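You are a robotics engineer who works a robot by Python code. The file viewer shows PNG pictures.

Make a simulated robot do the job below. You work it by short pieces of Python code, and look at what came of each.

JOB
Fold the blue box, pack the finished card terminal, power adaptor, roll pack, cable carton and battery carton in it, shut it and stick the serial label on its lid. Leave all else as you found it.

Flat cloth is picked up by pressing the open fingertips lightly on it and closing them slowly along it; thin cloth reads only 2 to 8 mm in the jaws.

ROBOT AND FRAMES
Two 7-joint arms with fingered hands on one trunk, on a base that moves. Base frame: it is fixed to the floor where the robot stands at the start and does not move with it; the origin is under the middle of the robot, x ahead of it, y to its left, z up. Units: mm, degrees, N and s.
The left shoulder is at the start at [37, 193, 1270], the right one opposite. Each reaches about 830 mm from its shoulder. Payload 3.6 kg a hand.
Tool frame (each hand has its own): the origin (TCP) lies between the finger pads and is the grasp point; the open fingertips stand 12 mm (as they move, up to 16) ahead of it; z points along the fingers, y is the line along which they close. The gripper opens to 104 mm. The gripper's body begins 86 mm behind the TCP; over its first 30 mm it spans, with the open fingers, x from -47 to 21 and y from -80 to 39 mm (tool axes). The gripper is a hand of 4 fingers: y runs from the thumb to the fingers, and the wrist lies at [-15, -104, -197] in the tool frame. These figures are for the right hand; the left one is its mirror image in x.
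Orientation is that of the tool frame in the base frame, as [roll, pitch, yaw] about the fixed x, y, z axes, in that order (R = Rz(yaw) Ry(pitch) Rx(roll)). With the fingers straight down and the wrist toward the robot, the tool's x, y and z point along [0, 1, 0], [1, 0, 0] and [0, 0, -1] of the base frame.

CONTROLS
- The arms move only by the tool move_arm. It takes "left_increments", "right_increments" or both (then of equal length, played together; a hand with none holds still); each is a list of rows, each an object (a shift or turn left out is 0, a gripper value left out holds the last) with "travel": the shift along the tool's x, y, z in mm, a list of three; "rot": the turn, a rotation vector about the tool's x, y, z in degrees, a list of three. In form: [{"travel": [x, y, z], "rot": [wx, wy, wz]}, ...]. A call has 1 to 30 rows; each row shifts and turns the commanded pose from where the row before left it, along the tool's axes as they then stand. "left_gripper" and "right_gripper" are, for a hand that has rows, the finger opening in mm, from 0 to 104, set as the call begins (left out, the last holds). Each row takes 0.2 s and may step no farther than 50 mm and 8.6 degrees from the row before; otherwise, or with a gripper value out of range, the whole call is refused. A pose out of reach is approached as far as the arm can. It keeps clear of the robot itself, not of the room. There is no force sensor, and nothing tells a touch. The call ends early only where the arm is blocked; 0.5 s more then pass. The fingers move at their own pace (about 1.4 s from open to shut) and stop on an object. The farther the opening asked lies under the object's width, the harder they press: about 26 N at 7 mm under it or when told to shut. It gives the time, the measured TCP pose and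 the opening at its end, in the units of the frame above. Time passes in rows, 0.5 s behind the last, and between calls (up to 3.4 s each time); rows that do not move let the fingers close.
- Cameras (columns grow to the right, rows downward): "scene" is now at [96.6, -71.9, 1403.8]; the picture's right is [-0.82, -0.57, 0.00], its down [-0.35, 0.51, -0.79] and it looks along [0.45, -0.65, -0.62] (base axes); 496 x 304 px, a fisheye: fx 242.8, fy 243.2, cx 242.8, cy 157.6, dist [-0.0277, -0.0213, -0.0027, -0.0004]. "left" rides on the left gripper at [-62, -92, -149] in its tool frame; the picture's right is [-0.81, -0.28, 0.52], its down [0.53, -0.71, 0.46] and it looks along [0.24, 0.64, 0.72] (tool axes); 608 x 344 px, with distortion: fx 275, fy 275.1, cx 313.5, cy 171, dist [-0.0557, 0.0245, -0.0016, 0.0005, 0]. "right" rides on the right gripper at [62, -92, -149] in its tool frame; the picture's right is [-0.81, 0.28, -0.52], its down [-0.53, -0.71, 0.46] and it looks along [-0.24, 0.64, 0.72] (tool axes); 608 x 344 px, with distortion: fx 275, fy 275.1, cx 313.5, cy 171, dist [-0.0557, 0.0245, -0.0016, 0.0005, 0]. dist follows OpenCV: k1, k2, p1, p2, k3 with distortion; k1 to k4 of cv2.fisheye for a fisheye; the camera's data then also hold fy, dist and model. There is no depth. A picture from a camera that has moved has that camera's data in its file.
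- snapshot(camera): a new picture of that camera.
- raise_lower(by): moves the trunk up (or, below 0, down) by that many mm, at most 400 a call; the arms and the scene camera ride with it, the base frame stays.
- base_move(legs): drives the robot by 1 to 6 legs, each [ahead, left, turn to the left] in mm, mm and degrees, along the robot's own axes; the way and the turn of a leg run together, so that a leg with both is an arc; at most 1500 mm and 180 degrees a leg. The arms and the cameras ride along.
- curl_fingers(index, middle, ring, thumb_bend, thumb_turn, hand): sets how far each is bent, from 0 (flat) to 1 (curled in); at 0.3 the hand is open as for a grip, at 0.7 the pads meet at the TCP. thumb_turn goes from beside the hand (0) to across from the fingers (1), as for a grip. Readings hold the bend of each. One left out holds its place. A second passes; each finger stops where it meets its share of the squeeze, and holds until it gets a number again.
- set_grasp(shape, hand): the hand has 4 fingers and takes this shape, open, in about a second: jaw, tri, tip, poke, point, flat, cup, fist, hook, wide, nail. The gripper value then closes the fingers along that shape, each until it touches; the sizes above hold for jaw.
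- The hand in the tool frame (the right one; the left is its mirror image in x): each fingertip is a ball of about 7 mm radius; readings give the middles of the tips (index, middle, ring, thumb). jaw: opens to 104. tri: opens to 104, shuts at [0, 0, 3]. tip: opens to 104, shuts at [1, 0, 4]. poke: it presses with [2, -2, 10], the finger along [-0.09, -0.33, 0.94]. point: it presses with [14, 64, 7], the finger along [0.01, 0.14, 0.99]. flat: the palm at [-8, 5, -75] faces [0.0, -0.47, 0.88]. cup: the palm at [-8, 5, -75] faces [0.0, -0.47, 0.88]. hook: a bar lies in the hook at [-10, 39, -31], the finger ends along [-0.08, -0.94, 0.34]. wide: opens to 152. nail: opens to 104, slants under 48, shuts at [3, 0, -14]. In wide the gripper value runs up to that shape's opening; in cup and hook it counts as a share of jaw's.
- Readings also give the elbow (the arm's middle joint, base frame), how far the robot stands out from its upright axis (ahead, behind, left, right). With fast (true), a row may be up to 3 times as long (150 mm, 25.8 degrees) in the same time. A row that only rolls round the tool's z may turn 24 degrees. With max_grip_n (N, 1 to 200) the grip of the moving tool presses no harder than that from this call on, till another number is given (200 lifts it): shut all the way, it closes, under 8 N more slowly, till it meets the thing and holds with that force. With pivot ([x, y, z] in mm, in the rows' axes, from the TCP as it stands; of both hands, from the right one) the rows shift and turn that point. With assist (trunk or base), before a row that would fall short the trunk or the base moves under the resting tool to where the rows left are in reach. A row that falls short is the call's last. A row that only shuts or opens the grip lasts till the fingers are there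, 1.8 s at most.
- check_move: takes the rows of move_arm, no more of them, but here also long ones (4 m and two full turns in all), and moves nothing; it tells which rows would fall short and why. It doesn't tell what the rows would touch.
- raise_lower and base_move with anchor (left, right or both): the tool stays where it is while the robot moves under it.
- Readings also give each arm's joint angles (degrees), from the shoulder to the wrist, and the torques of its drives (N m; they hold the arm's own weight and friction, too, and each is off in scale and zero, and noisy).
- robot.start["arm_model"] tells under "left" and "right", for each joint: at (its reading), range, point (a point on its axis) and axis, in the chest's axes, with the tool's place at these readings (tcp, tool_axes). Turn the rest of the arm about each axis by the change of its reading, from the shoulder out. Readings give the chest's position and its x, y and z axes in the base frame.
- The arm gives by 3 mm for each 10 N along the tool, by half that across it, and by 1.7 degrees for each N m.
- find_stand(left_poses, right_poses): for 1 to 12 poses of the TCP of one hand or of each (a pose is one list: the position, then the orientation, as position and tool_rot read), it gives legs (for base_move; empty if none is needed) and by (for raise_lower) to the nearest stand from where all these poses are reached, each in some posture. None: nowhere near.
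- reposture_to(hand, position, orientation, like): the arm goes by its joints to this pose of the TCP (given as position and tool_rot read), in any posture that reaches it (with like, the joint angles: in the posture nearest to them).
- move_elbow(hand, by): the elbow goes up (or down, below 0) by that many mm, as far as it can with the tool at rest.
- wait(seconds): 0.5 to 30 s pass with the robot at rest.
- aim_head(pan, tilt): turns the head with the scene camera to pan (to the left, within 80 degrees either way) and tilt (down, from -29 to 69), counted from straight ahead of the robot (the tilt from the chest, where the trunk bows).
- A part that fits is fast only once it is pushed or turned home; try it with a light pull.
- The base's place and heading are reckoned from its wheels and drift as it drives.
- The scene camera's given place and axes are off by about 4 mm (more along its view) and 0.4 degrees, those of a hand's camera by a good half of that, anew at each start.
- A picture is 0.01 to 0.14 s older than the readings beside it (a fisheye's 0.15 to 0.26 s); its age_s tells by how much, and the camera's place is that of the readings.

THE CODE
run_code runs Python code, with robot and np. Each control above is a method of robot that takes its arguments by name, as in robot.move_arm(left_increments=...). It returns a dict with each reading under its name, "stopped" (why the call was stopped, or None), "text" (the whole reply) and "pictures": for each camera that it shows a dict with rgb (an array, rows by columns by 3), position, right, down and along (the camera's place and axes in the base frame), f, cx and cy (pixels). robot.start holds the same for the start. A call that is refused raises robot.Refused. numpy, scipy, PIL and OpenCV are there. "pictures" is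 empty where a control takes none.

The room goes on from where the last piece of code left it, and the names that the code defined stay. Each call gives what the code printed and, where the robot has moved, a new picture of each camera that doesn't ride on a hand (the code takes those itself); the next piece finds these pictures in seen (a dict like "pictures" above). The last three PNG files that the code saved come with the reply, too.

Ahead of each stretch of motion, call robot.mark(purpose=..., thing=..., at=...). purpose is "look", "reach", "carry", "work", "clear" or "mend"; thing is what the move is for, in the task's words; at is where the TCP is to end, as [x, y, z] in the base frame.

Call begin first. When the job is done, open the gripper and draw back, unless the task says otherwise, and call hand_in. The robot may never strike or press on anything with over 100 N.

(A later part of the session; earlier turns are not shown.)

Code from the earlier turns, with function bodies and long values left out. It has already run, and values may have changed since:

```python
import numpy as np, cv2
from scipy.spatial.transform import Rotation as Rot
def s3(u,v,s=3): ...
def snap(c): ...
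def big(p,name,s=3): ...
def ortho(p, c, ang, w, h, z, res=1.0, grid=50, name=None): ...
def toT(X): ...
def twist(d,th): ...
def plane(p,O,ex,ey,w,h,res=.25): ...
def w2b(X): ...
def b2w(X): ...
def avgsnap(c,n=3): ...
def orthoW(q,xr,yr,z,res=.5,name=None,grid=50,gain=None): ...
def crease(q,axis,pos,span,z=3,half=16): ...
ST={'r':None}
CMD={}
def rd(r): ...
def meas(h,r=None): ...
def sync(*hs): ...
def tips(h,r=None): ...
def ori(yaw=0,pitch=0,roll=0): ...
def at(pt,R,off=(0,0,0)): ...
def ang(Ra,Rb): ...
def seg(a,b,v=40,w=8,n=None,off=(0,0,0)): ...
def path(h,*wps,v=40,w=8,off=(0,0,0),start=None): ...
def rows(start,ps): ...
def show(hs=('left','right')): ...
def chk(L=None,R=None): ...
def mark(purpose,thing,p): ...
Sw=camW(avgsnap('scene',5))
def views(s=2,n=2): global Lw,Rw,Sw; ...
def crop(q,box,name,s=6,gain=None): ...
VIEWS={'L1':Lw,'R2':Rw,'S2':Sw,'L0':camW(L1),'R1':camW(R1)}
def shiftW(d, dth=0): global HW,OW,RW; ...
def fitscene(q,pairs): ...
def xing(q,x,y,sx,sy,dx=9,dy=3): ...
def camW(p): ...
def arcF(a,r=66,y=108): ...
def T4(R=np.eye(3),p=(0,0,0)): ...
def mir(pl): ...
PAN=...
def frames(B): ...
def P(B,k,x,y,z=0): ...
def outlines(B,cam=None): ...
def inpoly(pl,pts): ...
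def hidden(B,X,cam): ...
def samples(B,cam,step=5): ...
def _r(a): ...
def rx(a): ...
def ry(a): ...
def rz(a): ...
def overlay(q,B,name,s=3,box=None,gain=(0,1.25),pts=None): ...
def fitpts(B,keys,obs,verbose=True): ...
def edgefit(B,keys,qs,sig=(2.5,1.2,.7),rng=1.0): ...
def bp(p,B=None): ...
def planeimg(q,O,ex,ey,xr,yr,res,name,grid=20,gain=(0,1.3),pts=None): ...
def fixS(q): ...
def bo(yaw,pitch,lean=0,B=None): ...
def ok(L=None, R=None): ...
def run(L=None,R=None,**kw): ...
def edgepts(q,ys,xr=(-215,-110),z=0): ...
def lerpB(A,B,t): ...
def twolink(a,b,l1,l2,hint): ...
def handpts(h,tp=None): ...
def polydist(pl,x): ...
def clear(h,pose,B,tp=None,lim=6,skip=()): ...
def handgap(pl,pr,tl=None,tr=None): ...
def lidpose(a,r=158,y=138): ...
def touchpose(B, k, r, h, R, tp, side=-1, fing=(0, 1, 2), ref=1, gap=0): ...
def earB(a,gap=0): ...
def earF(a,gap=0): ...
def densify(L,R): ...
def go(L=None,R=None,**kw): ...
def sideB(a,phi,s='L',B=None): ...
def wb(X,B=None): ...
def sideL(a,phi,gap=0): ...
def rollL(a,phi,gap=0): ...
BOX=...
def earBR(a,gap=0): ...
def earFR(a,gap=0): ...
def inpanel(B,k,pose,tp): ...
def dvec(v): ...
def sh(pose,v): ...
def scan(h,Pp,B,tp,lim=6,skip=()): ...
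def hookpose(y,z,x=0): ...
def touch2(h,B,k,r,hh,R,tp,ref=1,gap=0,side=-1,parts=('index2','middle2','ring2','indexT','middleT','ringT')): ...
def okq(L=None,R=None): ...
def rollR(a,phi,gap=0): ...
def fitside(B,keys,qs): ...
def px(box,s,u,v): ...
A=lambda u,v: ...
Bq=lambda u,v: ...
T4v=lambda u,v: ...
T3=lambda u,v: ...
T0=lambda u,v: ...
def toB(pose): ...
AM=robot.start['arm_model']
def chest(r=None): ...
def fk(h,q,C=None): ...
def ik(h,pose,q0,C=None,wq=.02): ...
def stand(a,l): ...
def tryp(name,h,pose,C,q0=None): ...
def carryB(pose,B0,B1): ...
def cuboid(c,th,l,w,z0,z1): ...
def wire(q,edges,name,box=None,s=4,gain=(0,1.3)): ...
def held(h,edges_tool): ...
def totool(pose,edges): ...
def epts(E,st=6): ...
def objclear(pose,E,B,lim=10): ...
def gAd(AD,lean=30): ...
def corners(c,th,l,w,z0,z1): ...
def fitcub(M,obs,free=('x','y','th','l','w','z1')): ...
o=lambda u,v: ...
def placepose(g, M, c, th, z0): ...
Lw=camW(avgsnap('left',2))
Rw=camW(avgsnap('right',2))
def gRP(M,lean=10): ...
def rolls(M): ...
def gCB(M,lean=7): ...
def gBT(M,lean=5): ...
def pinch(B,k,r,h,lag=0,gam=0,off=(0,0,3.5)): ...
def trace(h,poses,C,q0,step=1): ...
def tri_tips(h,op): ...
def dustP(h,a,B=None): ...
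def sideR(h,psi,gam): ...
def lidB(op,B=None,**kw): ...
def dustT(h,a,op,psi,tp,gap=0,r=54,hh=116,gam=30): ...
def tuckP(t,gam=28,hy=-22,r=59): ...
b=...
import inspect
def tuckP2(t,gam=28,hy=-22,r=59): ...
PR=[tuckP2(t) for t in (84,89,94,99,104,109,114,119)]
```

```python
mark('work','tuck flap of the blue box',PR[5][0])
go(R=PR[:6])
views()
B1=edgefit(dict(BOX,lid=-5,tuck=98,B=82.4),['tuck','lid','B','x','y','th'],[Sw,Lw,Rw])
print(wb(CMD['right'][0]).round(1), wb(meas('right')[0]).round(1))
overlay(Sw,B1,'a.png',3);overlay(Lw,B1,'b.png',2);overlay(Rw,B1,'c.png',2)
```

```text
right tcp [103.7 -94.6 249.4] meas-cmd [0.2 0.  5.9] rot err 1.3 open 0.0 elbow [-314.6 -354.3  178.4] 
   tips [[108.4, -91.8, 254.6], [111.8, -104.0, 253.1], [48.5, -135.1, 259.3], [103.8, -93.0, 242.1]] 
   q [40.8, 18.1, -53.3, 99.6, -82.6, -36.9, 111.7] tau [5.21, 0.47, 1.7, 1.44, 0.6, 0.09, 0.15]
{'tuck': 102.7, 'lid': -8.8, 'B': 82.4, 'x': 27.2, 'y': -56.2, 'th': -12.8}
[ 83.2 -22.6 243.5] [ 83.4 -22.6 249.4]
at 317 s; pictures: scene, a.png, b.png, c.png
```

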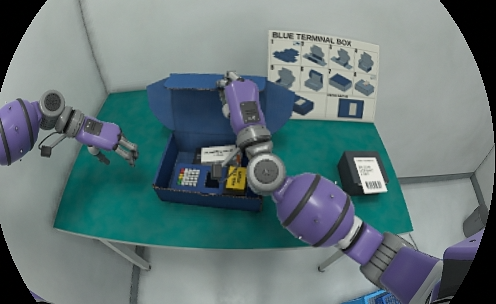

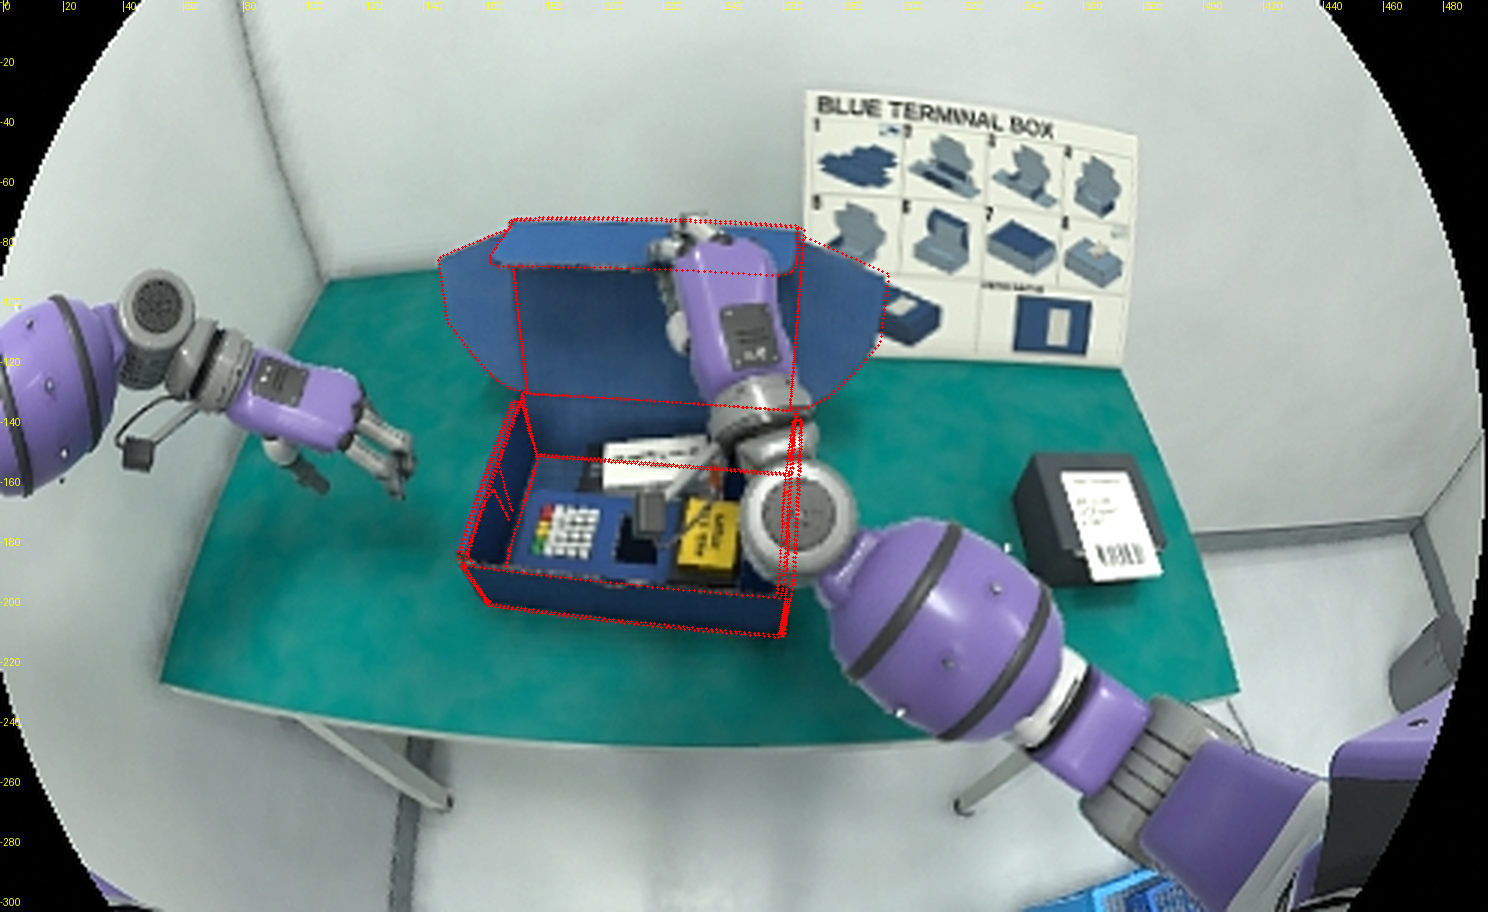

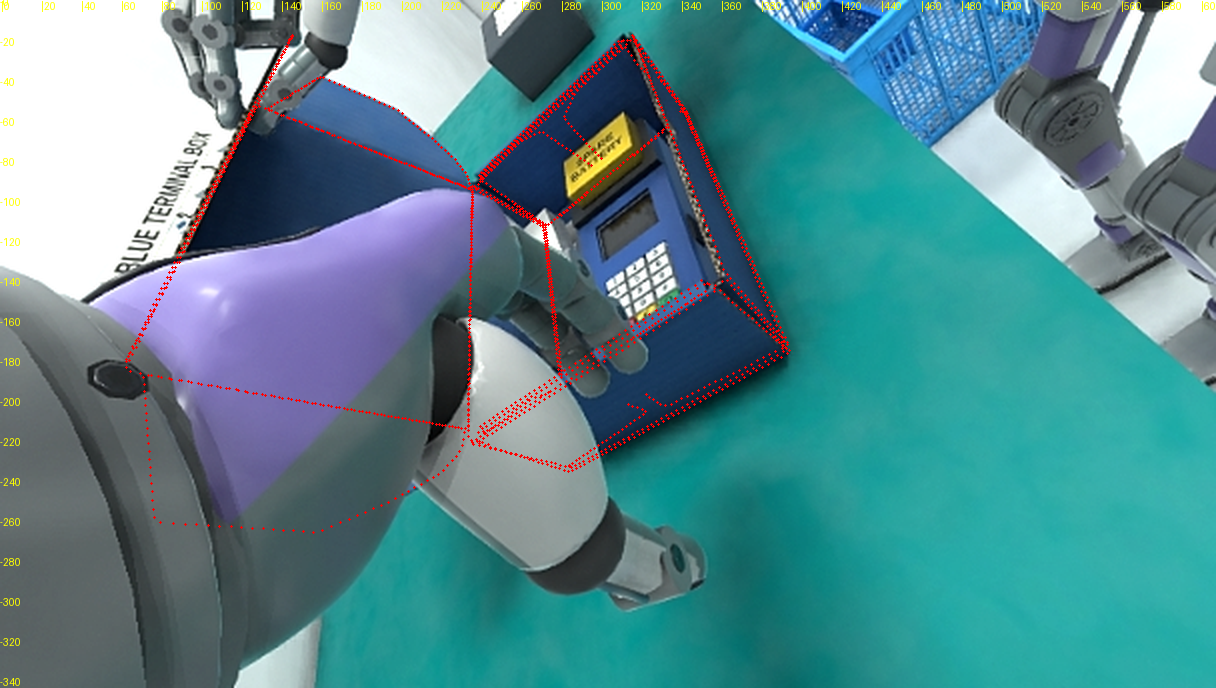

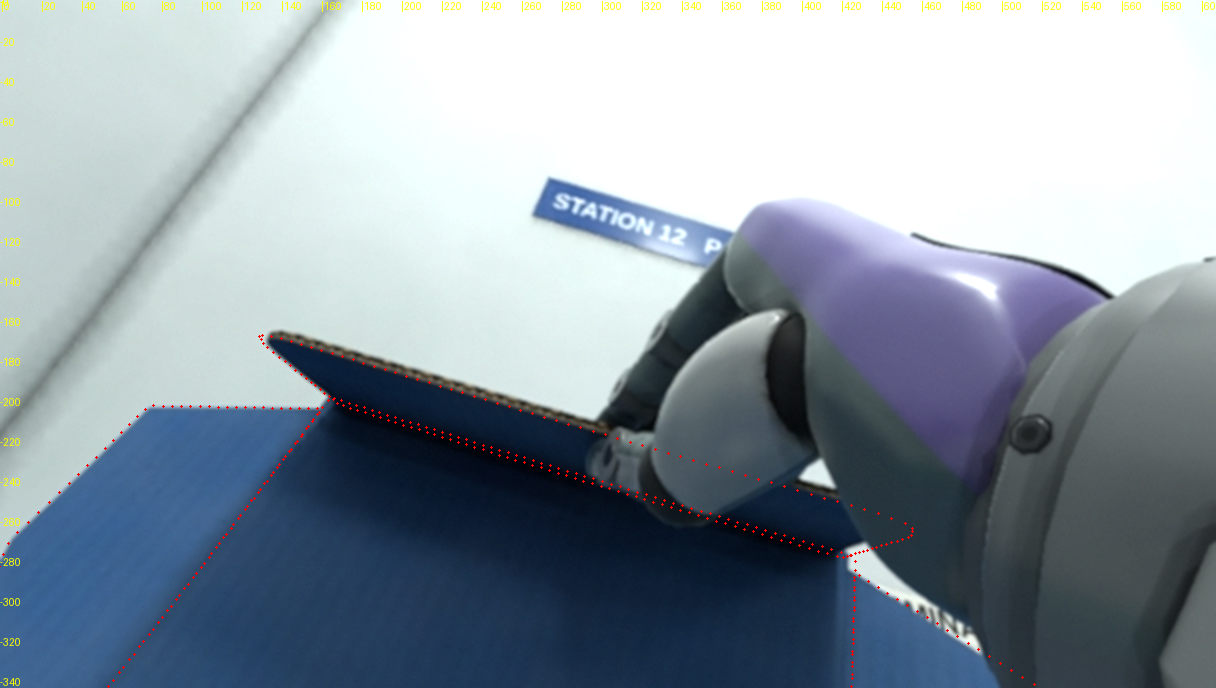

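```python
BOX.update(x=27.3,y=-55.5,th=-12.8)
def dustP(h,a,B=None,hh=118,r=57):
    k='DL' if h=='left' else 'DR'; s=-1 if h=='left' else 1
    return pinch(dict(B or BOX,**{k:a}),k,r,hh*s,np.interp(a,[2,10,35,66],[-8,-11,0,14]),-28*s)
C=chest()
for h in ('left','right'):
    print(h,ST['r'][h+'_joints'] if h+'_joints' in ST['r'] else [k for k in ST['r'] if h in k])
    for a in (2,20,40,66):
        p=dustP(h,a); print(a,wb(p[0]).round(),(rz(12.8)@p[1][:,2]).round(2),(rz(12.8)@p[1][:,1]).round(2))
```

```text
left ['left_position', 'left_tool_rot', 'left_opening', 'left_shape', 'left_bend', 'left_fingertips', 'left_joint angles', 'left_joint torques', 'left_elbow', 'trunk travel left (down, up)']
2 [101. 183. 202.] [ 0.1 -0.9 -0.5] [ 1.   0.2 -0.1]
20 [ 83. 179. 203.] [ 0.4 -0.8 -0.5] [ 0.9  0.5 -0.1]
40 [ 65. 169. 204.] [ 0.5 -0.7 -0.5] [ 0.8  0.6 -0.1]
66 [ 49. 148. 205.] [ 0.7 -0.5 -0.5] [ 0.6  0.8 -0. ]
right ['right_position', 'right_tool_rot', 'right_opening', 'right_shape', 'right_bend', 'right_fingertips', 'right_joint angles', 'right_joint torques', 'right_elbow', "right joints allow a turn about the tool's z of"]
2 [ 101. -183.  202.] [ 0.1  0.9 -0.5] [ 1.  -0.2 -0.1]
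20 [  83. -179.  203.] [ 0.4  0.8 -0.5] [ 0.9 -0.5 -0.1]
40 [  65. -169.  204.] [ 0.5  0.7 -0.5] [ 0.8 -0.6 -0.1]
66 [  49. -148.  205.] [ 0.7  0.5 -0.5] [ 0.6 -0.8 -0. ]
at 317 s; pictures: none, as the robot has not moved
```

```python
qL0=np.array(ST['r']['left_joint angles']); qR0=np.array(ST['r']['right_joint angles'])
print(AM['left']['range'],AM['right']['range'])
def pre(p,d): return (p[0]-p[1][:,2]*d,p[1])
qlow=qR0*np.array([1,-1,-1,1,-1,1,-1])
print('left now'); q=tryp('now','left',CMD['left'],C,qL0); q=tryp('low','left',CMD['left'],C,np.array([30,10,0,90,40,-20,-90.]))
seqs={}
for h in ('left','right'):
    S=[pre(dustP(h,2),50)]+[dustP(h,a) for a in (2,20,40,66)]
    tp=tri_tips(h,52)
    S+=[dustT(h,a,op,psi,tp,r=50,hh=114) for a,op,psi in ((80,93,38),(96,91,25),(96,70,25),(96,50,25),(96,36,25))]
    seqs[h]=S
    trace(h,S,C,q if h=='left' else qR0)
print(ST['r']['left_elbow'],b2w(ST['r']['left_elbow']))
```

```text
[[-66.0, 170.0], [-23.0, 147.0], [-147.0, 147.0], [2.0, 144.0], [-164.0, 164.0], [-115.0, 115.0], [-172.0, 172.0]] [[-66.0, 170.0], [-23.0, 147.0], [-147.0, 147.0], [2.0, 144.0], [-164.0, 164.0], [-115.0, 115.0], [-172.0, 172.0]]
left now
now left err 0.0 q [107, 71, -112, 92, 131, -52, -91] elbow [-233, 385, 438] wrist [15, 283, 328] sw 458
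low left err 0.0 q [37, 44, -3, 92, 82, -96, -77] elbow [-261, 317, 249] wrist [15, 283, 328] sw 458
  0 [95, 226, 226] e0.0 [53, 31, 8, 65, 78, -77, 11] elb [-194, 257, 254] wr [80, 329, 313] sw 538
  1 [101, 183, 202] e0.0 [50, 27, 7, 70, 75, -73, 13] elb [-203, 237, 232] wr [76, 285, 290] sw 525
  2 [83, 179, 203] e0.0 [36, 21, 13, 94, 58, -66, 34] elb [-259, 221, 187] wr [8, 251, 293] sw 453
  3 [65, 169, 204] e0.0 [29, 14, 15, 108, 41, -65, 46] elb [-293, 190, 162] wr [-37, 214, 296] sw 401
  4 [49, 148, 205] e0.0 [24, 1, 14, 120, 16, -65, 57] elb [-326, 123, 144] wr [-82, 151, 297] sw 350
  5 [24, 126, 202] e0.0 [20, 8, 14, 120, 36, -64, 47] elb [-343, 163, 144] wr [-92, 179, 287] sw 349
  6 [14, 120, 200] e0.0 [22, 14, 16, 115, 53, -67, 36] elb [-329, 194, 153] wr [-72, 210, 286] sw 374
  7 [-31, 120, 175] e0.0 [12, 13, 19, 120, 57, -65, 32] elb [-381, 195, 146] wr [-117, 220, 261] sw 352
  8 [-63, 120, 139] e0.0 [5, 11, 21, 120, 61, -61, 25] elb [-423, 190, 146] wr [-147, 227, 224] sw 353
  9 [-74, 120, 109] e0.0 [2, 9, 21, 116, 63, -58, 18] elb [-440, 185, 147] wr [-158, 230, 194] sw 366
  0 [95, -226, 226] e0.1 [105, 65, -113, 105, 3, -7, 157] elb [-322, -553, 433] wr [-92, -425, 313] sw 410
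  1 [101, -183, 202] e0.0 [96, 58, -106, 103, -1, -12, 159] elb [-292, -536, 408] wr [-76, -384, 290] sw 419
  2 [83, -179, 203] e0.0 [93, 57, -104, 117, -2, -43, 165] elb [-292, -534, 397] wr [-122, -324, 293] sw 363
  3 [65, -169, 204] e0.0 [90, 52, -103, 124, -2, -65, 169] elb [-271, -517, 383] wr [-147, -271, 296] sw 334
  4 [49, -148, 205] e0.0 [85, 40, -98, 125, 0, -92, 172] elb [-230, -471, 350] wr [-161, -195, 297] sw 329
  5 [24, -126, 202] e0.0 [85, 44, -103, 129, -7, -80, 168] elb [-246, -489, 356] wr [-182, -216, 287] sw 312
  6 [14, -120, 200] e0.0 [88, 51, -105, 129, -9, -61, 165] elb [-269, -513, 373] wr [-177, -252, 286] sw 313
  7 [-31, -120, 175] e0.0 [82, 51, -108, 133, -18, -68, 167] elb [-279, -512, 350] wr [-222, -242, 261] sw 293
  8 [-63, -120, 139] e0.0 [75, 49, -111, 132, -27, -71, 170] elb [-287, -505, 324] wr [-252, -235, 224] sw 297
  9 [-74, -120, 109] e0.0 [70, 48, -111, 128, -33, -70, 172] elb [-296, -499, 303] wr [-263, -233, 194] sw 315
[622.1, -204.3, 1258.8] [-228.6  387.   438.4]
at 317 s; pictures: none, as the robot has not moved
```

```python
Rk=PR[7][1]
Bq=dict(BOX,lid=0)
preR=pre(dustP('right',2,Bq),45)
from scipy.spatial.transform import Slerp
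def mid(Ra,Rb,t): return Slerp([0,1],Rot.from_matrix([Ra,Rb]))(t).as_matrix()
relR=path('right',(bp(66,-26,246),Rk,10),(bp(40,-36,258),Rk,14),(bp(5,-70,262),mid(Rk,preR[1],.15),28),(bp(15,-180,245),mid(Rk,preR[1],.7),36),preR+(36,),start=PR[7])
print(len(relR))
full=PR[6:8]+relR
print(okq(R=full), okq(R=full+path('right',*seqs['right'][1:],start=full[-1])))
q=trace('right',full,C,qR0,step=2)
trace('right',path('right',*seqs['right'][1:],start=full[-1]),C,q,step=2)
for lid,tk in ((3,78),(-5,85)):
    print('lid',lid); scan('right',relR[3:],dict(BOX,lid=lid,tuck=tk),tri_tips('right',70),lim=8)
```

```text
Traceback (most recent call last):
  File "code140", line 6, in <module>
    relR=path('right',(bp(66,-26,246),Rk,10),(bp(40,-36,258),Rk,14),(bp(5,-70,262),mid(Rk,preR[1],.15),28),(bp(15,-180,245),mid(Rk,preR[1],.7),36),preR+(36,),start=PR[7])
                       ~~^^^^^^^^^^^^
TypeError: bp() takes from 1 to 2 positional arguments but 3 were given
at 317 s; pictures: none, as the robot has not moved
```

```python
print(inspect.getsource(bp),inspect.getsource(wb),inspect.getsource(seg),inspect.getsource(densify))
relR=path('right',(bp([66,-26,246]),Rk,10),(bp([40,-36,258]),Rk,14),(bp([5,-70,262]),mid(Rk,preR[1],.15),28),(bp([15,-180,245]),mid(Rk,preR[1],.7),36),preR+(36,),start=PR[7])
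print(len(relR))
full=PR[6:8]+relR
print(okq(R=full), okq(R=full+path('right',*seqs['right'][1:],start=full[-1])))
q=trace('right',full,C,qR0,step=2)
trace('right',path('right',*seqs['right'][1:],start=full[-1]),C,q,step=2)
for lid,tk in ((3,78),(-5,85)):
    print('lid',lid); scan('right',relR[3:],dict(BOX,lid=lid,tuck=tk),tri_tips('right',70),lim=8)
```

```text
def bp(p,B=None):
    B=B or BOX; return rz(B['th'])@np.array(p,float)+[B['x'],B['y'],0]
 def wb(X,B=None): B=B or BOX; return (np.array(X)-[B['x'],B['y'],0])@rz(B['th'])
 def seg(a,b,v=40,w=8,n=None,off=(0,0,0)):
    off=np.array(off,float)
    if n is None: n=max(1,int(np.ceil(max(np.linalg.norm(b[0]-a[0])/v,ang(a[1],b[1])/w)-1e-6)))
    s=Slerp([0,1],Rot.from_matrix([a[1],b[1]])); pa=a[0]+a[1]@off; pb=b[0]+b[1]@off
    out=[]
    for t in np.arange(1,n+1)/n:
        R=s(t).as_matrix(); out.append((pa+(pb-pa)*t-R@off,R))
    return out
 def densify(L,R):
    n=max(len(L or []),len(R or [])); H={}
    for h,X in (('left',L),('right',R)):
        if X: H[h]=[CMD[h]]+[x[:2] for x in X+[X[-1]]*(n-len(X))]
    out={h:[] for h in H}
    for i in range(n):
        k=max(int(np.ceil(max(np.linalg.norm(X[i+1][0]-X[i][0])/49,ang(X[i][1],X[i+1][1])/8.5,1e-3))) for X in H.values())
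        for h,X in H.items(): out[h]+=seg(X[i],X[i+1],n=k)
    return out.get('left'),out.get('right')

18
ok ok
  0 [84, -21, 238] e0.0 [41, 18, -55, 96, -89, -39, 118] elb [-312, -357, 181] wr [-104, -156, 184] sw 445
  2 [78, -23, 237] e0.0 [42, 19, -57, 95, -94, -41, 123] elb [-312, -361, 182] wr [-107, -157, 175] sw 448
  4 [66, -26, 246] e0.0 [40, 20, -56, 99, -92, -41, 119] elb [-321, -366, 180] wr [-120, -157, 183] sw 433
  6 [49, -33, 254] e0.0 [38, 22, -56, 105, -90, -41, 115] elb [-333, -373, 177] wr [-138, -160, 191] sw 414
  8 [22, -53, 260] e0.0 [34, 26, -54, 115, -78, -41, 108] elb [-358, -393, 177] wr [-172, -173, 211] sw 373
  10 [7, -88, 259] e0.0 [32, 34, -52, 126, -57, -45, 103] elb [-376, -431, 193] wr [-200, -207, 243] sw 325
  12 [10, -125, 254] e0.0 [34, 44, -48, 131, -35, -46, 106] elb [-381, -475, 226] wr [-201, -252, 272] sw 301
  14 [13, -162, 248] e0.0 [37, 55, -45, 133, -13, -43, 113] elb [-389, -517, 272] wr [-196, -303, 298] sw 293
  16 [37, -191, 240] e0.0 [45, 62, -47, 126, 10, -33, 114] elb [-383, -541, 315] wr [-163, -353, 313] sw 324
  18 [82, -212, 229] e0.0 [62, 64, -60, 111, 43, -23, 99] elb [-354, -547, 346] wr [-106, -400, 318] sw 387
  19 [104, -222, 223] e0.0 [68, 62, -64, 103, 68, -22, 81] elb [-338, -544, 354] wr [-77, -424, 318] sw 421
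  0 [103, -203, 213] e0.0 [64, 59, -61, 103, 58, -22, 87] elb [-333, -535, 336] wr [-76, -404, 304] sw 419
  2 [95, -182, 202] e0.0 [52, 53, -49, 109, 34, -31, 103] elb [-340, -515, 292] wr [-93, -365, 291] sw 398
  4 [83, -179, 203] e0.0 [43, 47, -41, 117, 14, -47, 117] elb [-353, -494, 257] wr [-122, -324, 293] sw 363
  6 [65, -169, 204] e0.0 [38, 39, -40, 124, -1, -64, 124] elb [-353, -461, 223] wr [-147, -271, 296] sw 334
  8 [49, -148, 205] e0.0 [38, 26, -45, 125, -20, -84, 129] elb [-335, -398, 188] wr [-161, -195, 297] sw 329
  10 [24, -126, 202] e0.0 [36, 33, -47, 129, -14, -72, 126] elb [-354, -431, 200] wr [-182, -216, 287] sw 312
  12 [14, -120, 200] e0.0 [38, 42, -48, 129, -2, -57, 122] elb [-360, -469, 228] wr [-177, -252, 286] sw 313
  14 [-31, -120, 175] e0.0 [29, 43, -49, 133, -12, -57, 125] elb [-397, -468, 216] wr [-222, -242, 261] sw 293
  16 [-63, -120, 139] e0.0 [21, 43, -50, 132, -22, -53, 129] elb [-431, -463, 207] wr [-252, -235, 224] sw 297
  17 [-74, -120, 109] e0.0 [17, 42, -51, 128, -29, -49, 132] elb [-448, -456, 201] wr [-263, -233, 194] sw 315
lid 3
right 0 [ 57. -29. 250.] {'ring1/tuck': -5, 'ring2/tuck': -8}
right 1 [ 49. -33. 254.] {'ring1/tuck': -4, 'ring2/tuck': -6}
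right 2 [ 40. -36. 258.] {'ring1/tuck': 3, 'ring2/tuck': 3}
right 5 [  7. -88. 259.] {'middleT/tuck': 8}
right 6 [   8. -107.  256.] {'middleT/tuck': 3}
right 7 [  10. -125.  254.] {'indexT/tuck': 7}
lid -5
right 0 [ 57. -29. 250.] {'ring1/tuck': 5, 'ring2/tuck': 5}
at 317 s; pictures: scene
```

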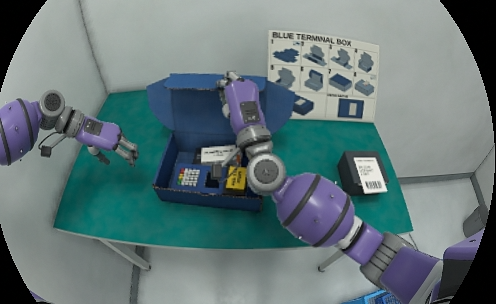

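```python
go(R=PR[6:8])
mark('reach','left dust flap of the blue box',CMD['left'][0])
r=rd(robot.move_elbow(hand='left',by=-200)); print(r['stopped'],r['text'][:200]); show(); sync('left')
views()
B1=edgefit(dict(BOX,lid=-8,tuck=112,B=82.4),['tuck','lid','B','x','y','th'],[Sw,Lw,Rw])
preL=pre(dustP('left',2,Bq),45)
relR=path('right',(bp([74,-24,240]),Rk,7),(bp([55,-29,248]),Rk,11),(bp([22,-43,258]),Rk,19),(bp([-10,-80,262]),mid(Rk,preR[1],.15),28),(bp([5,-185,245]),mid(Rk,preR[1],.7),38),preR+(38,))
toL=seg(CMD['left'],preL,n=len(relR))
print(len(relR),okq(L=toL,R=relR), okq(L=toL+path('left',*seqs['left'][1:],start=toL[-1])))
for lid,tk in ((3,78),(-5,85)):
    print('lid',lid); scan('right',relR[3:],dict(BOX,lid=lid,tuck=tk),tri_tips('right',60),lim=8); scan('left',toL,dict(BOX,lid=lid,tuck=tk),tri_tips('left',60),lim=10)
trace('left',toL,chest(),ST['r']['left_joint angles'],step=4)
```

```text
right tcp [102.  -96.7 240.7] meas-cmd [-3.1 -1.8  7.7] rot err 1.3 open 0.0 elbow [-308.8 -358.8  182.7] 
   tips [[105.4, -87.2, 247.1], [110.0, -105.3, 246.9], [46.0, -137.0, 246.2], [101.6, -94.2, 234.6]] 
   q [42.1, 18.4, -56.6, 93.8, -96.4, -41.1, 124.5] tau [4.55, 0.18, 1.04, 1.84, 0.61, 0.83, 0.25]
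None clock: 321.3
left_position: [683.2, -524.9, 955.7]
left_tool_rot: [178.8, -7.7, -43.2]
left_opening: 61.6
left_shape: tri
left_bend: [0.47, 0.47, 0.95, 0.46, 0.99]
left_fingertips: [[-9.4, 35.8, 4.4],
left tcp [ 18.1 173.3 135.3] meas-cmd [ 1.2 -0.9  2.2] rot err 0.1 open 61.6 elbow [-258.9  309.   239.7] 
   tips [[6.2, 138.3, 130.4], [24.6, 135.8, 133.4], [36.0, 179.7, 193.8], [21.7, 210.5, 131.6]] 
   q [37.4, 41.6, -0.5, 92.3, 80.3, -98.6, -77.6] tau [14.58, 6.31, 6.18, 3.8, 0.74, 0.06, 0.28]
right tcp [101.8 -97.  240.4] meas-cmd [-3.3 -2.   7.4] rot err 1.3 open 0.0 elbow [-308.8 -358.8  182.7] 
   tips [[105.6, -86.0, 246.0], [109.8, -105.6, 246.6], [45.8, -137.3, 245.9], [101.2, -94.7, 234.3]] 
   q [42.0, 18.5, -56.6, 93.8, -96.4, -41.0, 124.5] tau [5.23, 0.43, 1.2, 1.93, 0.46, 0.75, 0.34]
{'tuck': 110.7, 'lid': -8.0, 'B': 82.4, 'x': 27.6, 'y': -55.2, 'th': -12.8}
18 ok ok
lid 3
right 0 [ 55. -29. 248.] {'ring1/tuck': -8, 'ring2/tuck': -8}
right 1 [ 38. -36. 253.] {'ring1/tuck': 1, 'ring2/tuck': 1}
left 12 [ 58. 222. 199.] {'index2/DL': 9, 'indexT/DL': 6}
left 13 [ 68. 222. 204.] {'indexT/DL': 4}
lid -5
right 0 [ 55. -29. 248.] {'indexT/tuck': 6, 'middle2/tuck': 6, 'middleT/tuck': 6, 'ring1/tuck': 7, 'ring2/tuck': 7}
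right 1 [ 38. -36. 253.] {'middleT/tuck': 8}
left 14 [ 77. 222. 209.] {'indexT/DL': 10}
  0 [-51, 221, 140] e0.0 [40, 40, -1, 88, 81, -99, -74] elb [-248, 302, 244] wr [28, 289, 331] sw 472
  4 [-14, 221, 160] e0.0 [49, 37, 0, 74, 82, -98, -57] elb [-215, 283, 254] wr [63, 312, 327] sw 514
  8 [22, 222, 179] e0.0 [54, 34, 2, 64, 82, -94, -39] elb [-194, 269, 264] wr [84, 329, 320] sw 540
  12 [58, 222, 199] e0.0 [57, 32, 5, 59, 80, -88, -19] elb [-184, 260, 268] wr [92, 335, 315] sw 550
  16 [95, 222, 218] e0.0 [57, 30, 8, 61, 76, -81, 6] elb [-182, 250, 263] wr [93, 326, 316] sw 547
  17 [104, 222, 223] e0.0 [57, 29, 8, 62, 74, -79, 13] elb [-181, 248, 262] wr [92, 322, 318] sw 545
at 321 s; pictures: scene, a.png, b.png, c.png
```

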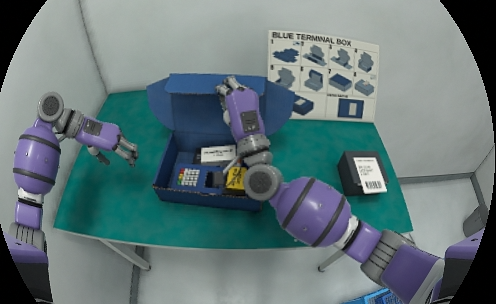

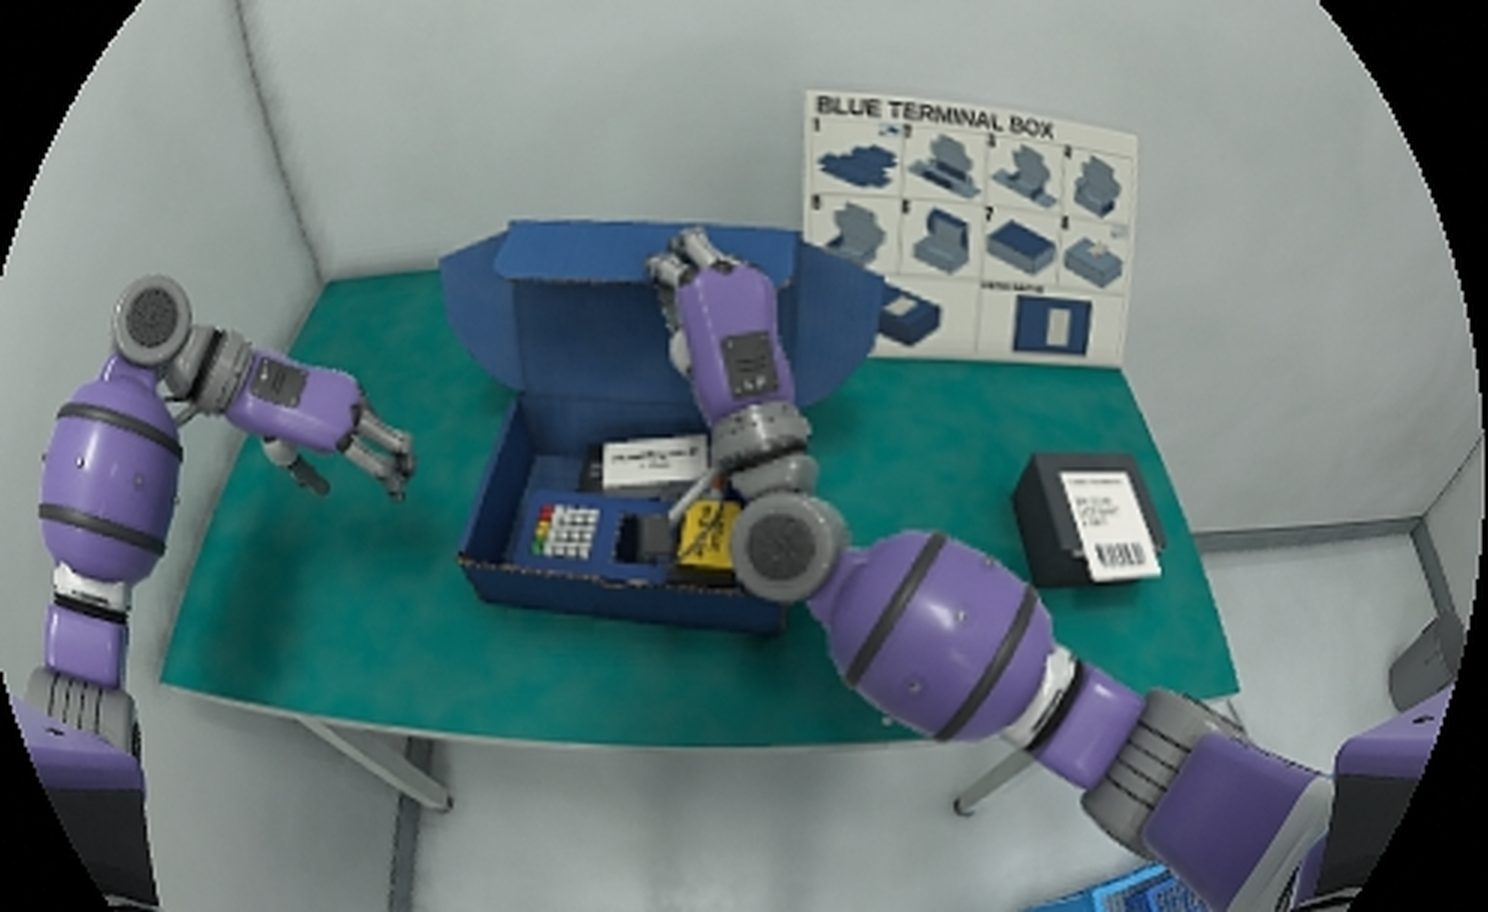

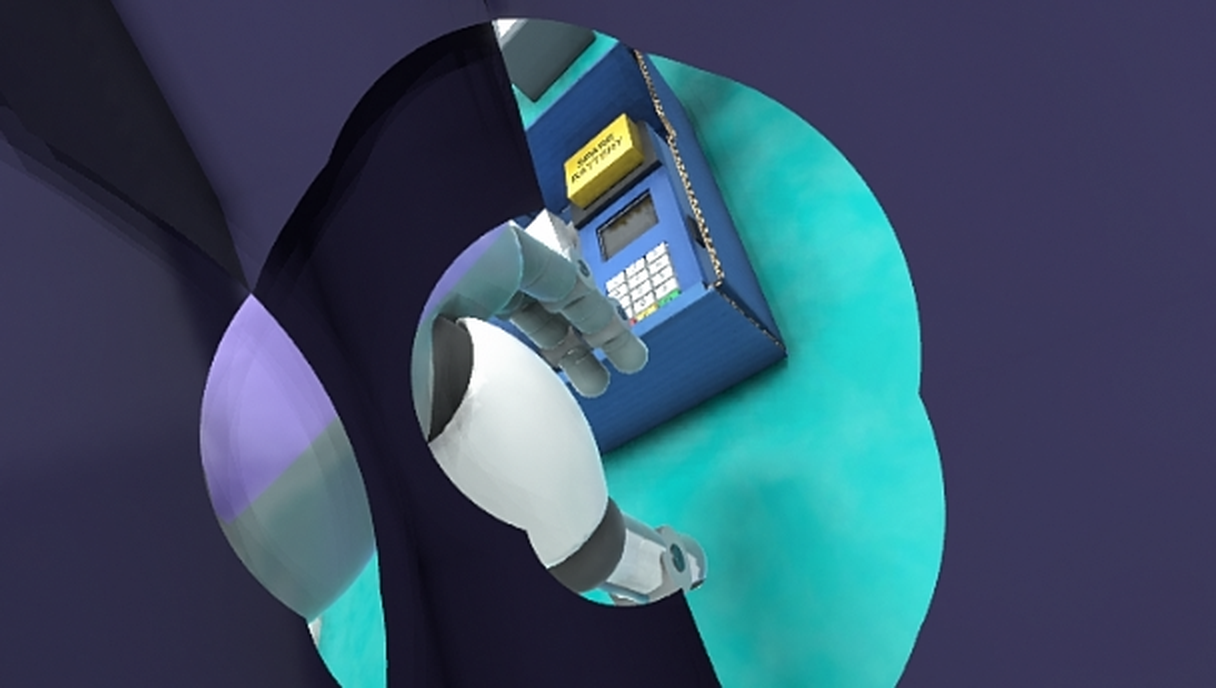

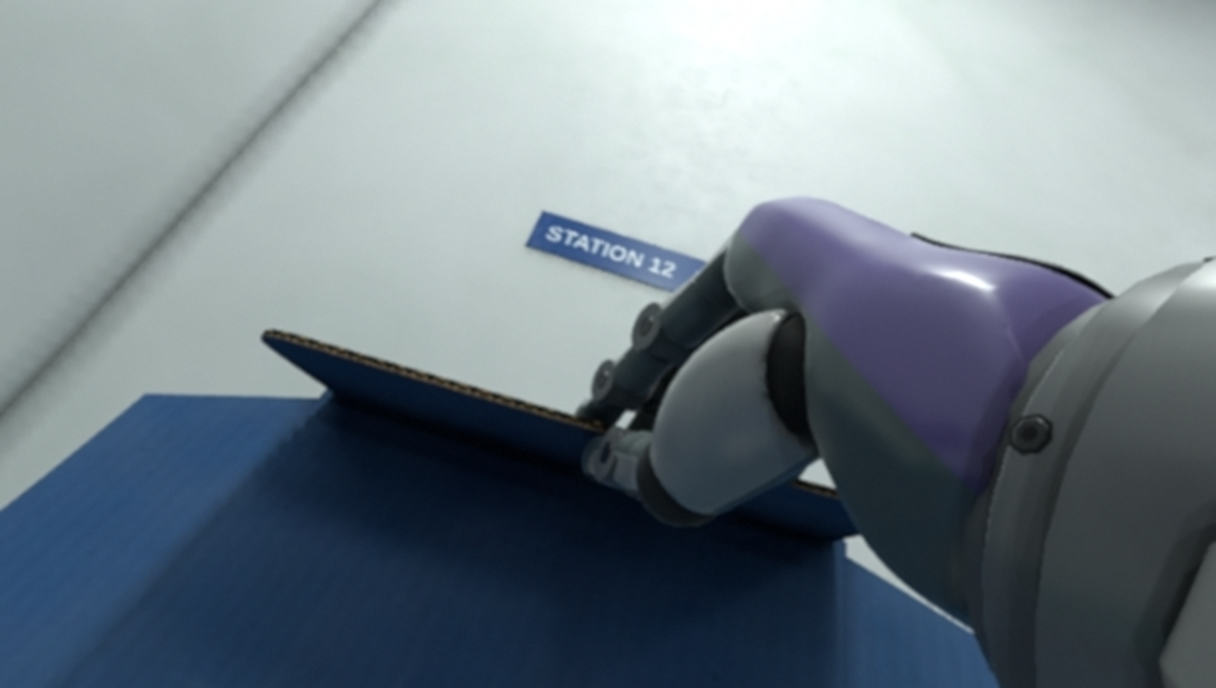

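```python
toL=seg(CMD['left'],(bp([45,243,208]),mid(CMD['left'][1],preL[1],.68)),n=12); toL+=seg(toL[-1],preL,n=6)
for lid,tk in ((3,78),(-5,85)): scan('left',toL,dict(BOX,lid=lid,tuck=tk),tri_tips('left',40),lim=12)
print(okq(L=toL,R=relR))
mark('reach','dust flaps of the blue box',preR[0])
go(L=toL,R=relR,lg=36,rg=56)
views()
B1=edgefit(dict(BOX,lid=0,tuck=78,B=83),['tuck','lid','B','DL','DR','x','y','th'],[Sw,Lw,Rw],sig=(4,2.5,1.2,.7))
overlay(Sw,B1,'a.png',3);overlay(Lw,B1,'b.png',2);overlay(Rw,B1,'c.png',2)
```

```text
ok
left tcp [176.9 138.4 223.7] meas-cmd [-0.9  0.3  0.4] rot err 0.2 open 34.3 elbow [-184.5  249.9  262.4] 
   tips [[202.7, 129.6, 227.6], [200.6, 138.3, 211.4], [173.6, 200.0, 230.5], [150.9, 136.5, 224.9]] 
   q [55.8, 29.9, 7.2, 62.9, 74.9, -78.4, 13.5] tau [20.07, 4.82, 4.7, 4.31, 1.05, 0.16, 0.21]
right tcp [  77.8 -296.9  223.7] meas-cmd [-1.5 -1.8  0.4] rot err 0.2 open 55.8 elbow [-338.9 -547.4  358.6] 
   tips [[113.3, -302.9, 225.5], [108.5, -311.0, 210.0], [48.3, -350.4, 230.3], [46.0, -280.4, 226.1]] 
   q [68.6, 62.6, -65.4, 102.9, 68.4, -21.4, 80.7] tau [10.49, 6.38, 7.63, 2.07, -0.26, 0.87, 0.06]
{'tuck': 84.6, 'lid': 0.0, 'B': 83.0, 'DL': 3.0, 'DR': 3.0, 'x': 28.4, 'y': -53.9, 'th': -12.8}
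at 326 s; pictures: scene, a.png, b.png, c.png
```

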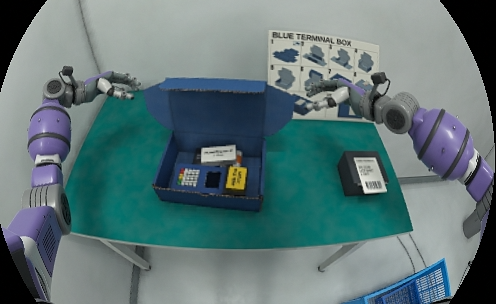

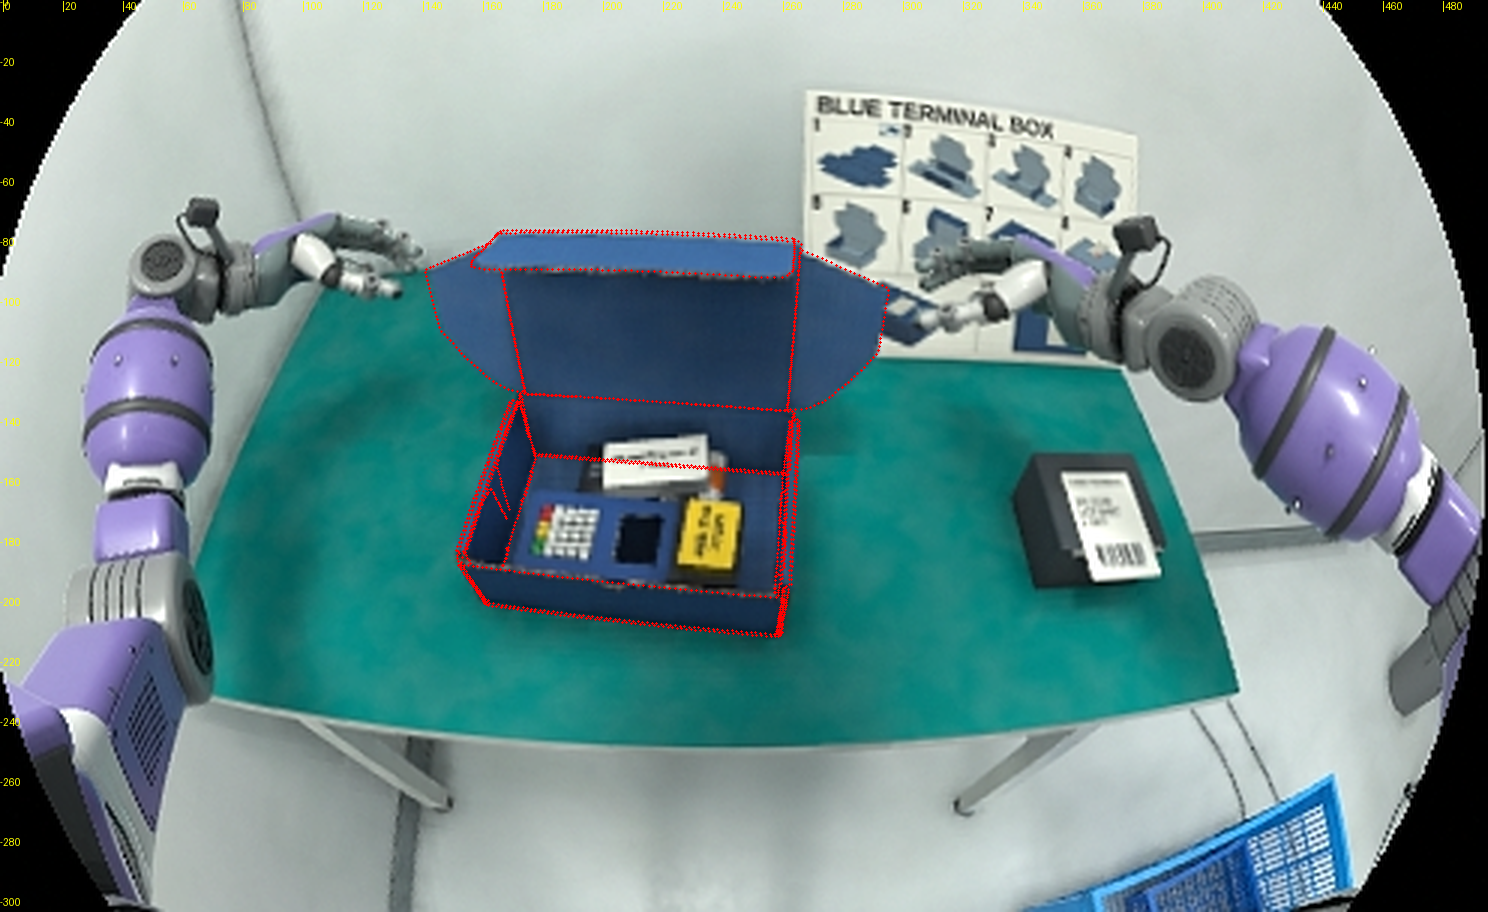

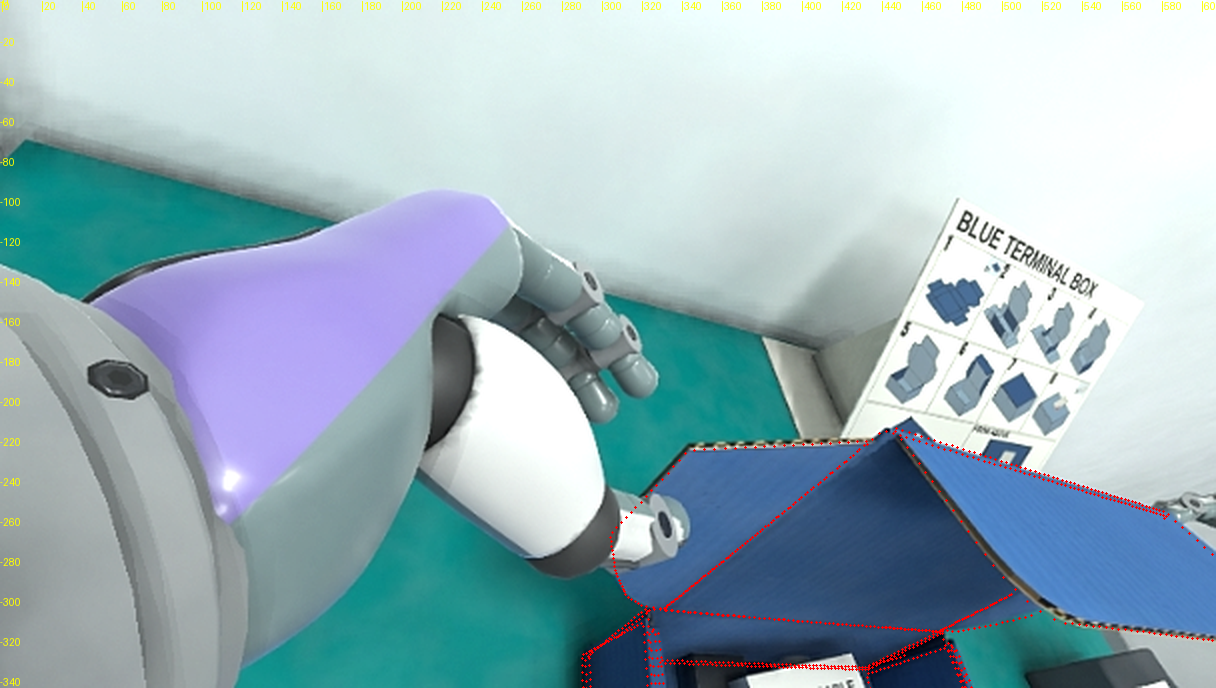

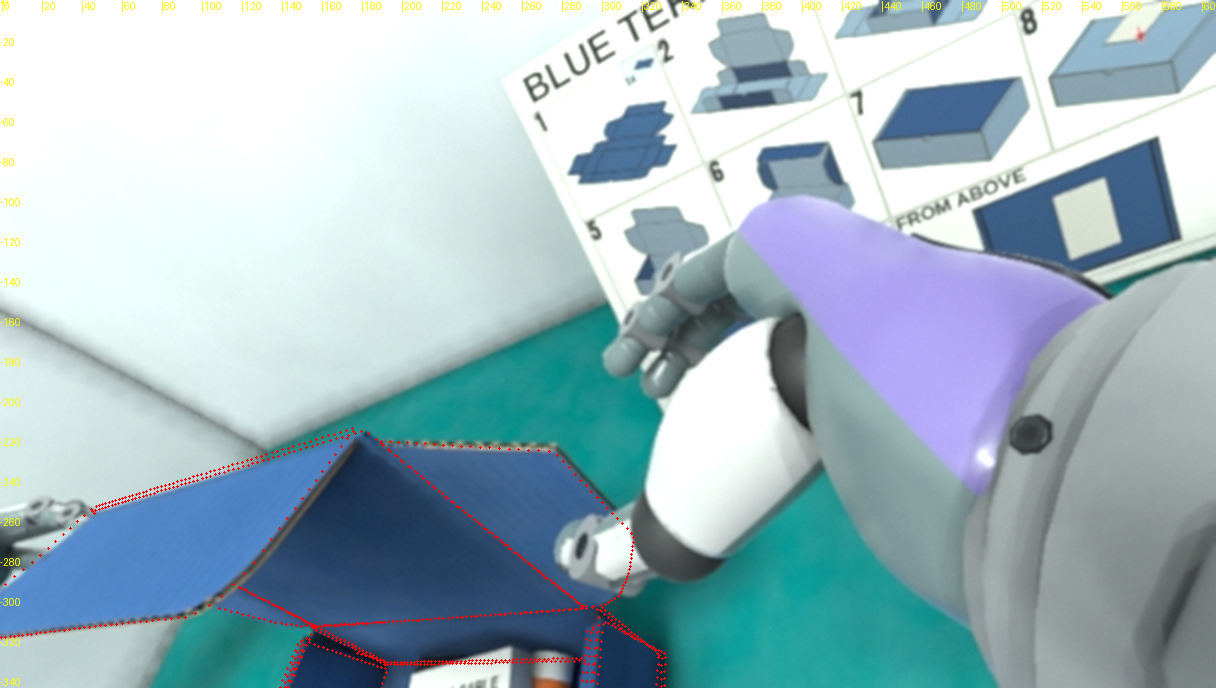

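```python
BOX.update(x=28.2,y=-54.2,th=-12.8,B=83.0,lid=0.0,tuck=84.6,DL=3,DR=3)
VIEWS['R20']=Rw; VIEWS['L20']=Lw
sync('left','right')
for psi in (25,10,3):
  print('psi',psi)
  for h in ('left',):
    tp=tri_tips(h,44)
    for a,op in ((96,91),(96,70),(96,50),(96,42),(96,36),(96,30)):
        p=dustT(h,a,op,psi,tp,r=48,hh=114); B=lidB(op,DL=a,DR=a)
        print(op,wb(p[0]).round(),clear(h,p,B,tp,lim=12))
C=chest()
for h in ('left','right'):
    tp=tri_tips(h,44)
    S=[dustP(h,a) for a in (3,20,40,66)]+[dustT(h,a,op,psi,tp,r=48,hh=114) for a,op,psi in ((80,95,36),(96,92,15),(96,70,8),(96,50,3),(96,33,3))]
    trace(h,path(h,*S),C,ST['r'][h+'_joint angles'],step=3)
```

```text
psi 25
91 [ 20. 122. 200.] {'index2/DL': 10, 'indexT/DL': 0, 'middleT/DL': 8}
70 [-26. 122. 176.] {'index2/DL': 10, 'indexT/DL': 0, 'middleT/DL': 9}
50 [-57. 122. 140.] {'index2/DL': 10, 'indexT/DL': 0, 'middleT/DL': 9}
42 [-65. 122. 123.] {'index2/DL': 9, 'indexT/DL': 0, 'middleT/DL': 9, 'thumb2/tuck': 8, 'thumbT/tuck': 11}
36 [-69. 122. 110.] {'index2/DL': 9, 'indexT/DL': 0, 'middleT/DL': 9, 'middleT/FL': 12, 'middleT/IL': 10, 'middleT/OL': 9, 'middleT/SL': 9, 'thumb2/tuck': 3, 'thumbT/tuck': 5}
30 [-72. 122.  97.] {'index2/DL': 9, 'indexT/DL': 0, 'indexT/IL': 11, 'indexT/SL': 11, 'middle2/FL': 10, 'middle2/IL': 11, 'middle2/OL': 5, 'middle2/SL': 5, 'middleT/DL': 9, 'middleT/FL': -1, 'middleT/IL': -1, 'middleT/OL': -4, 'middleT/SL': -4, 'thumb2/tuck': -1, 'thumbT/F': 5, 'thumbT/tuck': -1}
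psi 10
91 [ 19. 129. 200.] {'index2/DL': 9, 'indexT/DL': 0, 'middleT/DL': 9}
70 [-26. 129. 176.] {'index2/DL': 9, 'indexT/DL': 0, 'middleT/DL': 9}
50 [-58. 129. 140.] {'index2/DL': 9, 'indexT/DL': 0, 'middleT/DL': 10}
42 [-65. 129. 123.] {'index2/DL': 9, 'indexT/DL': 0, 'middleT/DL': 10}
36 [-69. 129. 110.] {'index2/DL': 9, 'indexT/DL': 0, 'middleT/DL': 10, 'middleT/FL': 12, 'middleT/IL': 11, 'middleT/OL': 9, 'middleT/SL': 9}
30 [-72. 129.  97.] {'index2/DL': 9, 'indexT/DL': 0, 'indexT/IL': 11, 'indexT/SL': 11, 'middle2/FL': 11, 'middle2/IL': 11, 'middle2/OL': 6, 'middle2/SL': 6, 'middleT/DL': 10, 'middleT/FL': 0, 'middleT/IL': 0, 'middleT/OL': -4, 'middleT/SL': -4, 'thumbT/F': 7, 'thumbT/FL': 11, 'thumbT/tuck': 7}
psi 3
91 [ 20. 133. 200.] {'index2/DL': 9, 'indexT/DL': 0, 'middleT/DL': 9}
70 [-26. 133. 176.] {'index2/DL': 9, 'indexT/DL': 0, 'middleT/DL': 9}
50 [-57. 133. 140.] {'index2/DL': 8, 'indexT/DL': 0, 'middleT/DL': 10}
42 [-65. 133. 123.] {'index2/DL': 8, 'indexT/DL': 0, 'middleT/DL': 10}
36 [-69. 133. 110.] {'index2/DL': 8, 'indexT/DL': 0, 'middleT/DL': 10, 'middleT/FL': 12, 'middleT/IL': 11, 'middleT/OL': 9, 'middleT/SL': 9}
30 [-71. 133.  97.] {'index2/DL': 8, 'indexT/DL': 0, 'indexT/IL': 11, 'indexT/SL': 11, 'middle2/FL': 11, 'middle2/IL': 11, 'middle2/OL': 6, 'middle2/SL': 6, 'middleT/DL': 10, 'middleT/FL': 0, 'middleT/IL': 0, 'middleT/OL': -4, 'middleT/SL': -4, 'thumbT/F': 7, 'thumbT/FL': 9, 'thumbT/OL': 11}
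  0 [105, 202, 213] e0.0 [54, 28, 7, 66, 74, -76, 15] elb [-189, 242, 249] wr [88, 302, 308] sw 536
  3 [90, 179, 204] e0.0 [39, 23, 10, 91, 57, -67, 37] elb [-246, 228, 197] wr [22, 249, 304] sw 461
  6 [65, 159, 207] e0.0 [29, 13, 11, 113, 28, -68, 59] elb [-295, 181, 160] wr [-47, 182, 310] sw 380
  9 [41, 136, 204] e0.0 [22, 13, 11, 118, 31, -63, 56] elb [-326, 183, 151] wr [-76, 175, 296] sw 359
  12 [25, 128, 202] e0.0 [24, 22, 11, 109, 60, -63, 36] elb [-314, 230, 169] wr [-50, 224, 287] sw 396
  15 [-26, 130, 176] e0.0 [20, 25, 15, 105, 78, -70, 18] elb [-333, 252, 174] wr [-57, 265, 261] sw 414
  18 [-70, 133, 104] e0.0 [13, 23, 17, 98, 84, -71, 1] elb [-369, 246, 165] wr [-83, 285, 189] sw 439
  0 [105, -204, 213] e0.0 [66, 59, -63, 103, 59, -23, 88] elb [-329, -534, 339] wr [-73, -404, 308] sw 421
  3 [90, -179, 204] e0.0 [50, 49, -47, 115, 19, -48, 119] elb [-336, -502, 276] wr [-108, -325, 304] sw 371
  6 [65, -159, 207] e0.0 [46, 36, -48, 124, -4, -78, 132] elb [-319, -448, 229] wr [-142, -234, 310] sw 334
  9 [41, -136, 204] e0.0 [44, 36, -53, 127, -11, -76, 132] elb [-326, -445, 222] wr [-165, -216, 296] sw 322
  12 [25, -128, 202] e0.0 [46, 48, -54, 126, 1, -52, 127] elb [-345, -495, 261] wr [-163, -271, 287] sw 325
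  15 [-26, -130, 176] e0.0 [43, 57, -58, 127, 5, -33, 122] elb [-376, -523, 286] wr [-187, -305, 261] sw 321
  18 [-70, -133, 104] e0.0 [30, 55, -56, 121, -7, -21, 123] elb [-414, -513, 261] wr [-219, -312, 189] sw 347
at 326 s; pictures: none, as the robot has not moved
```

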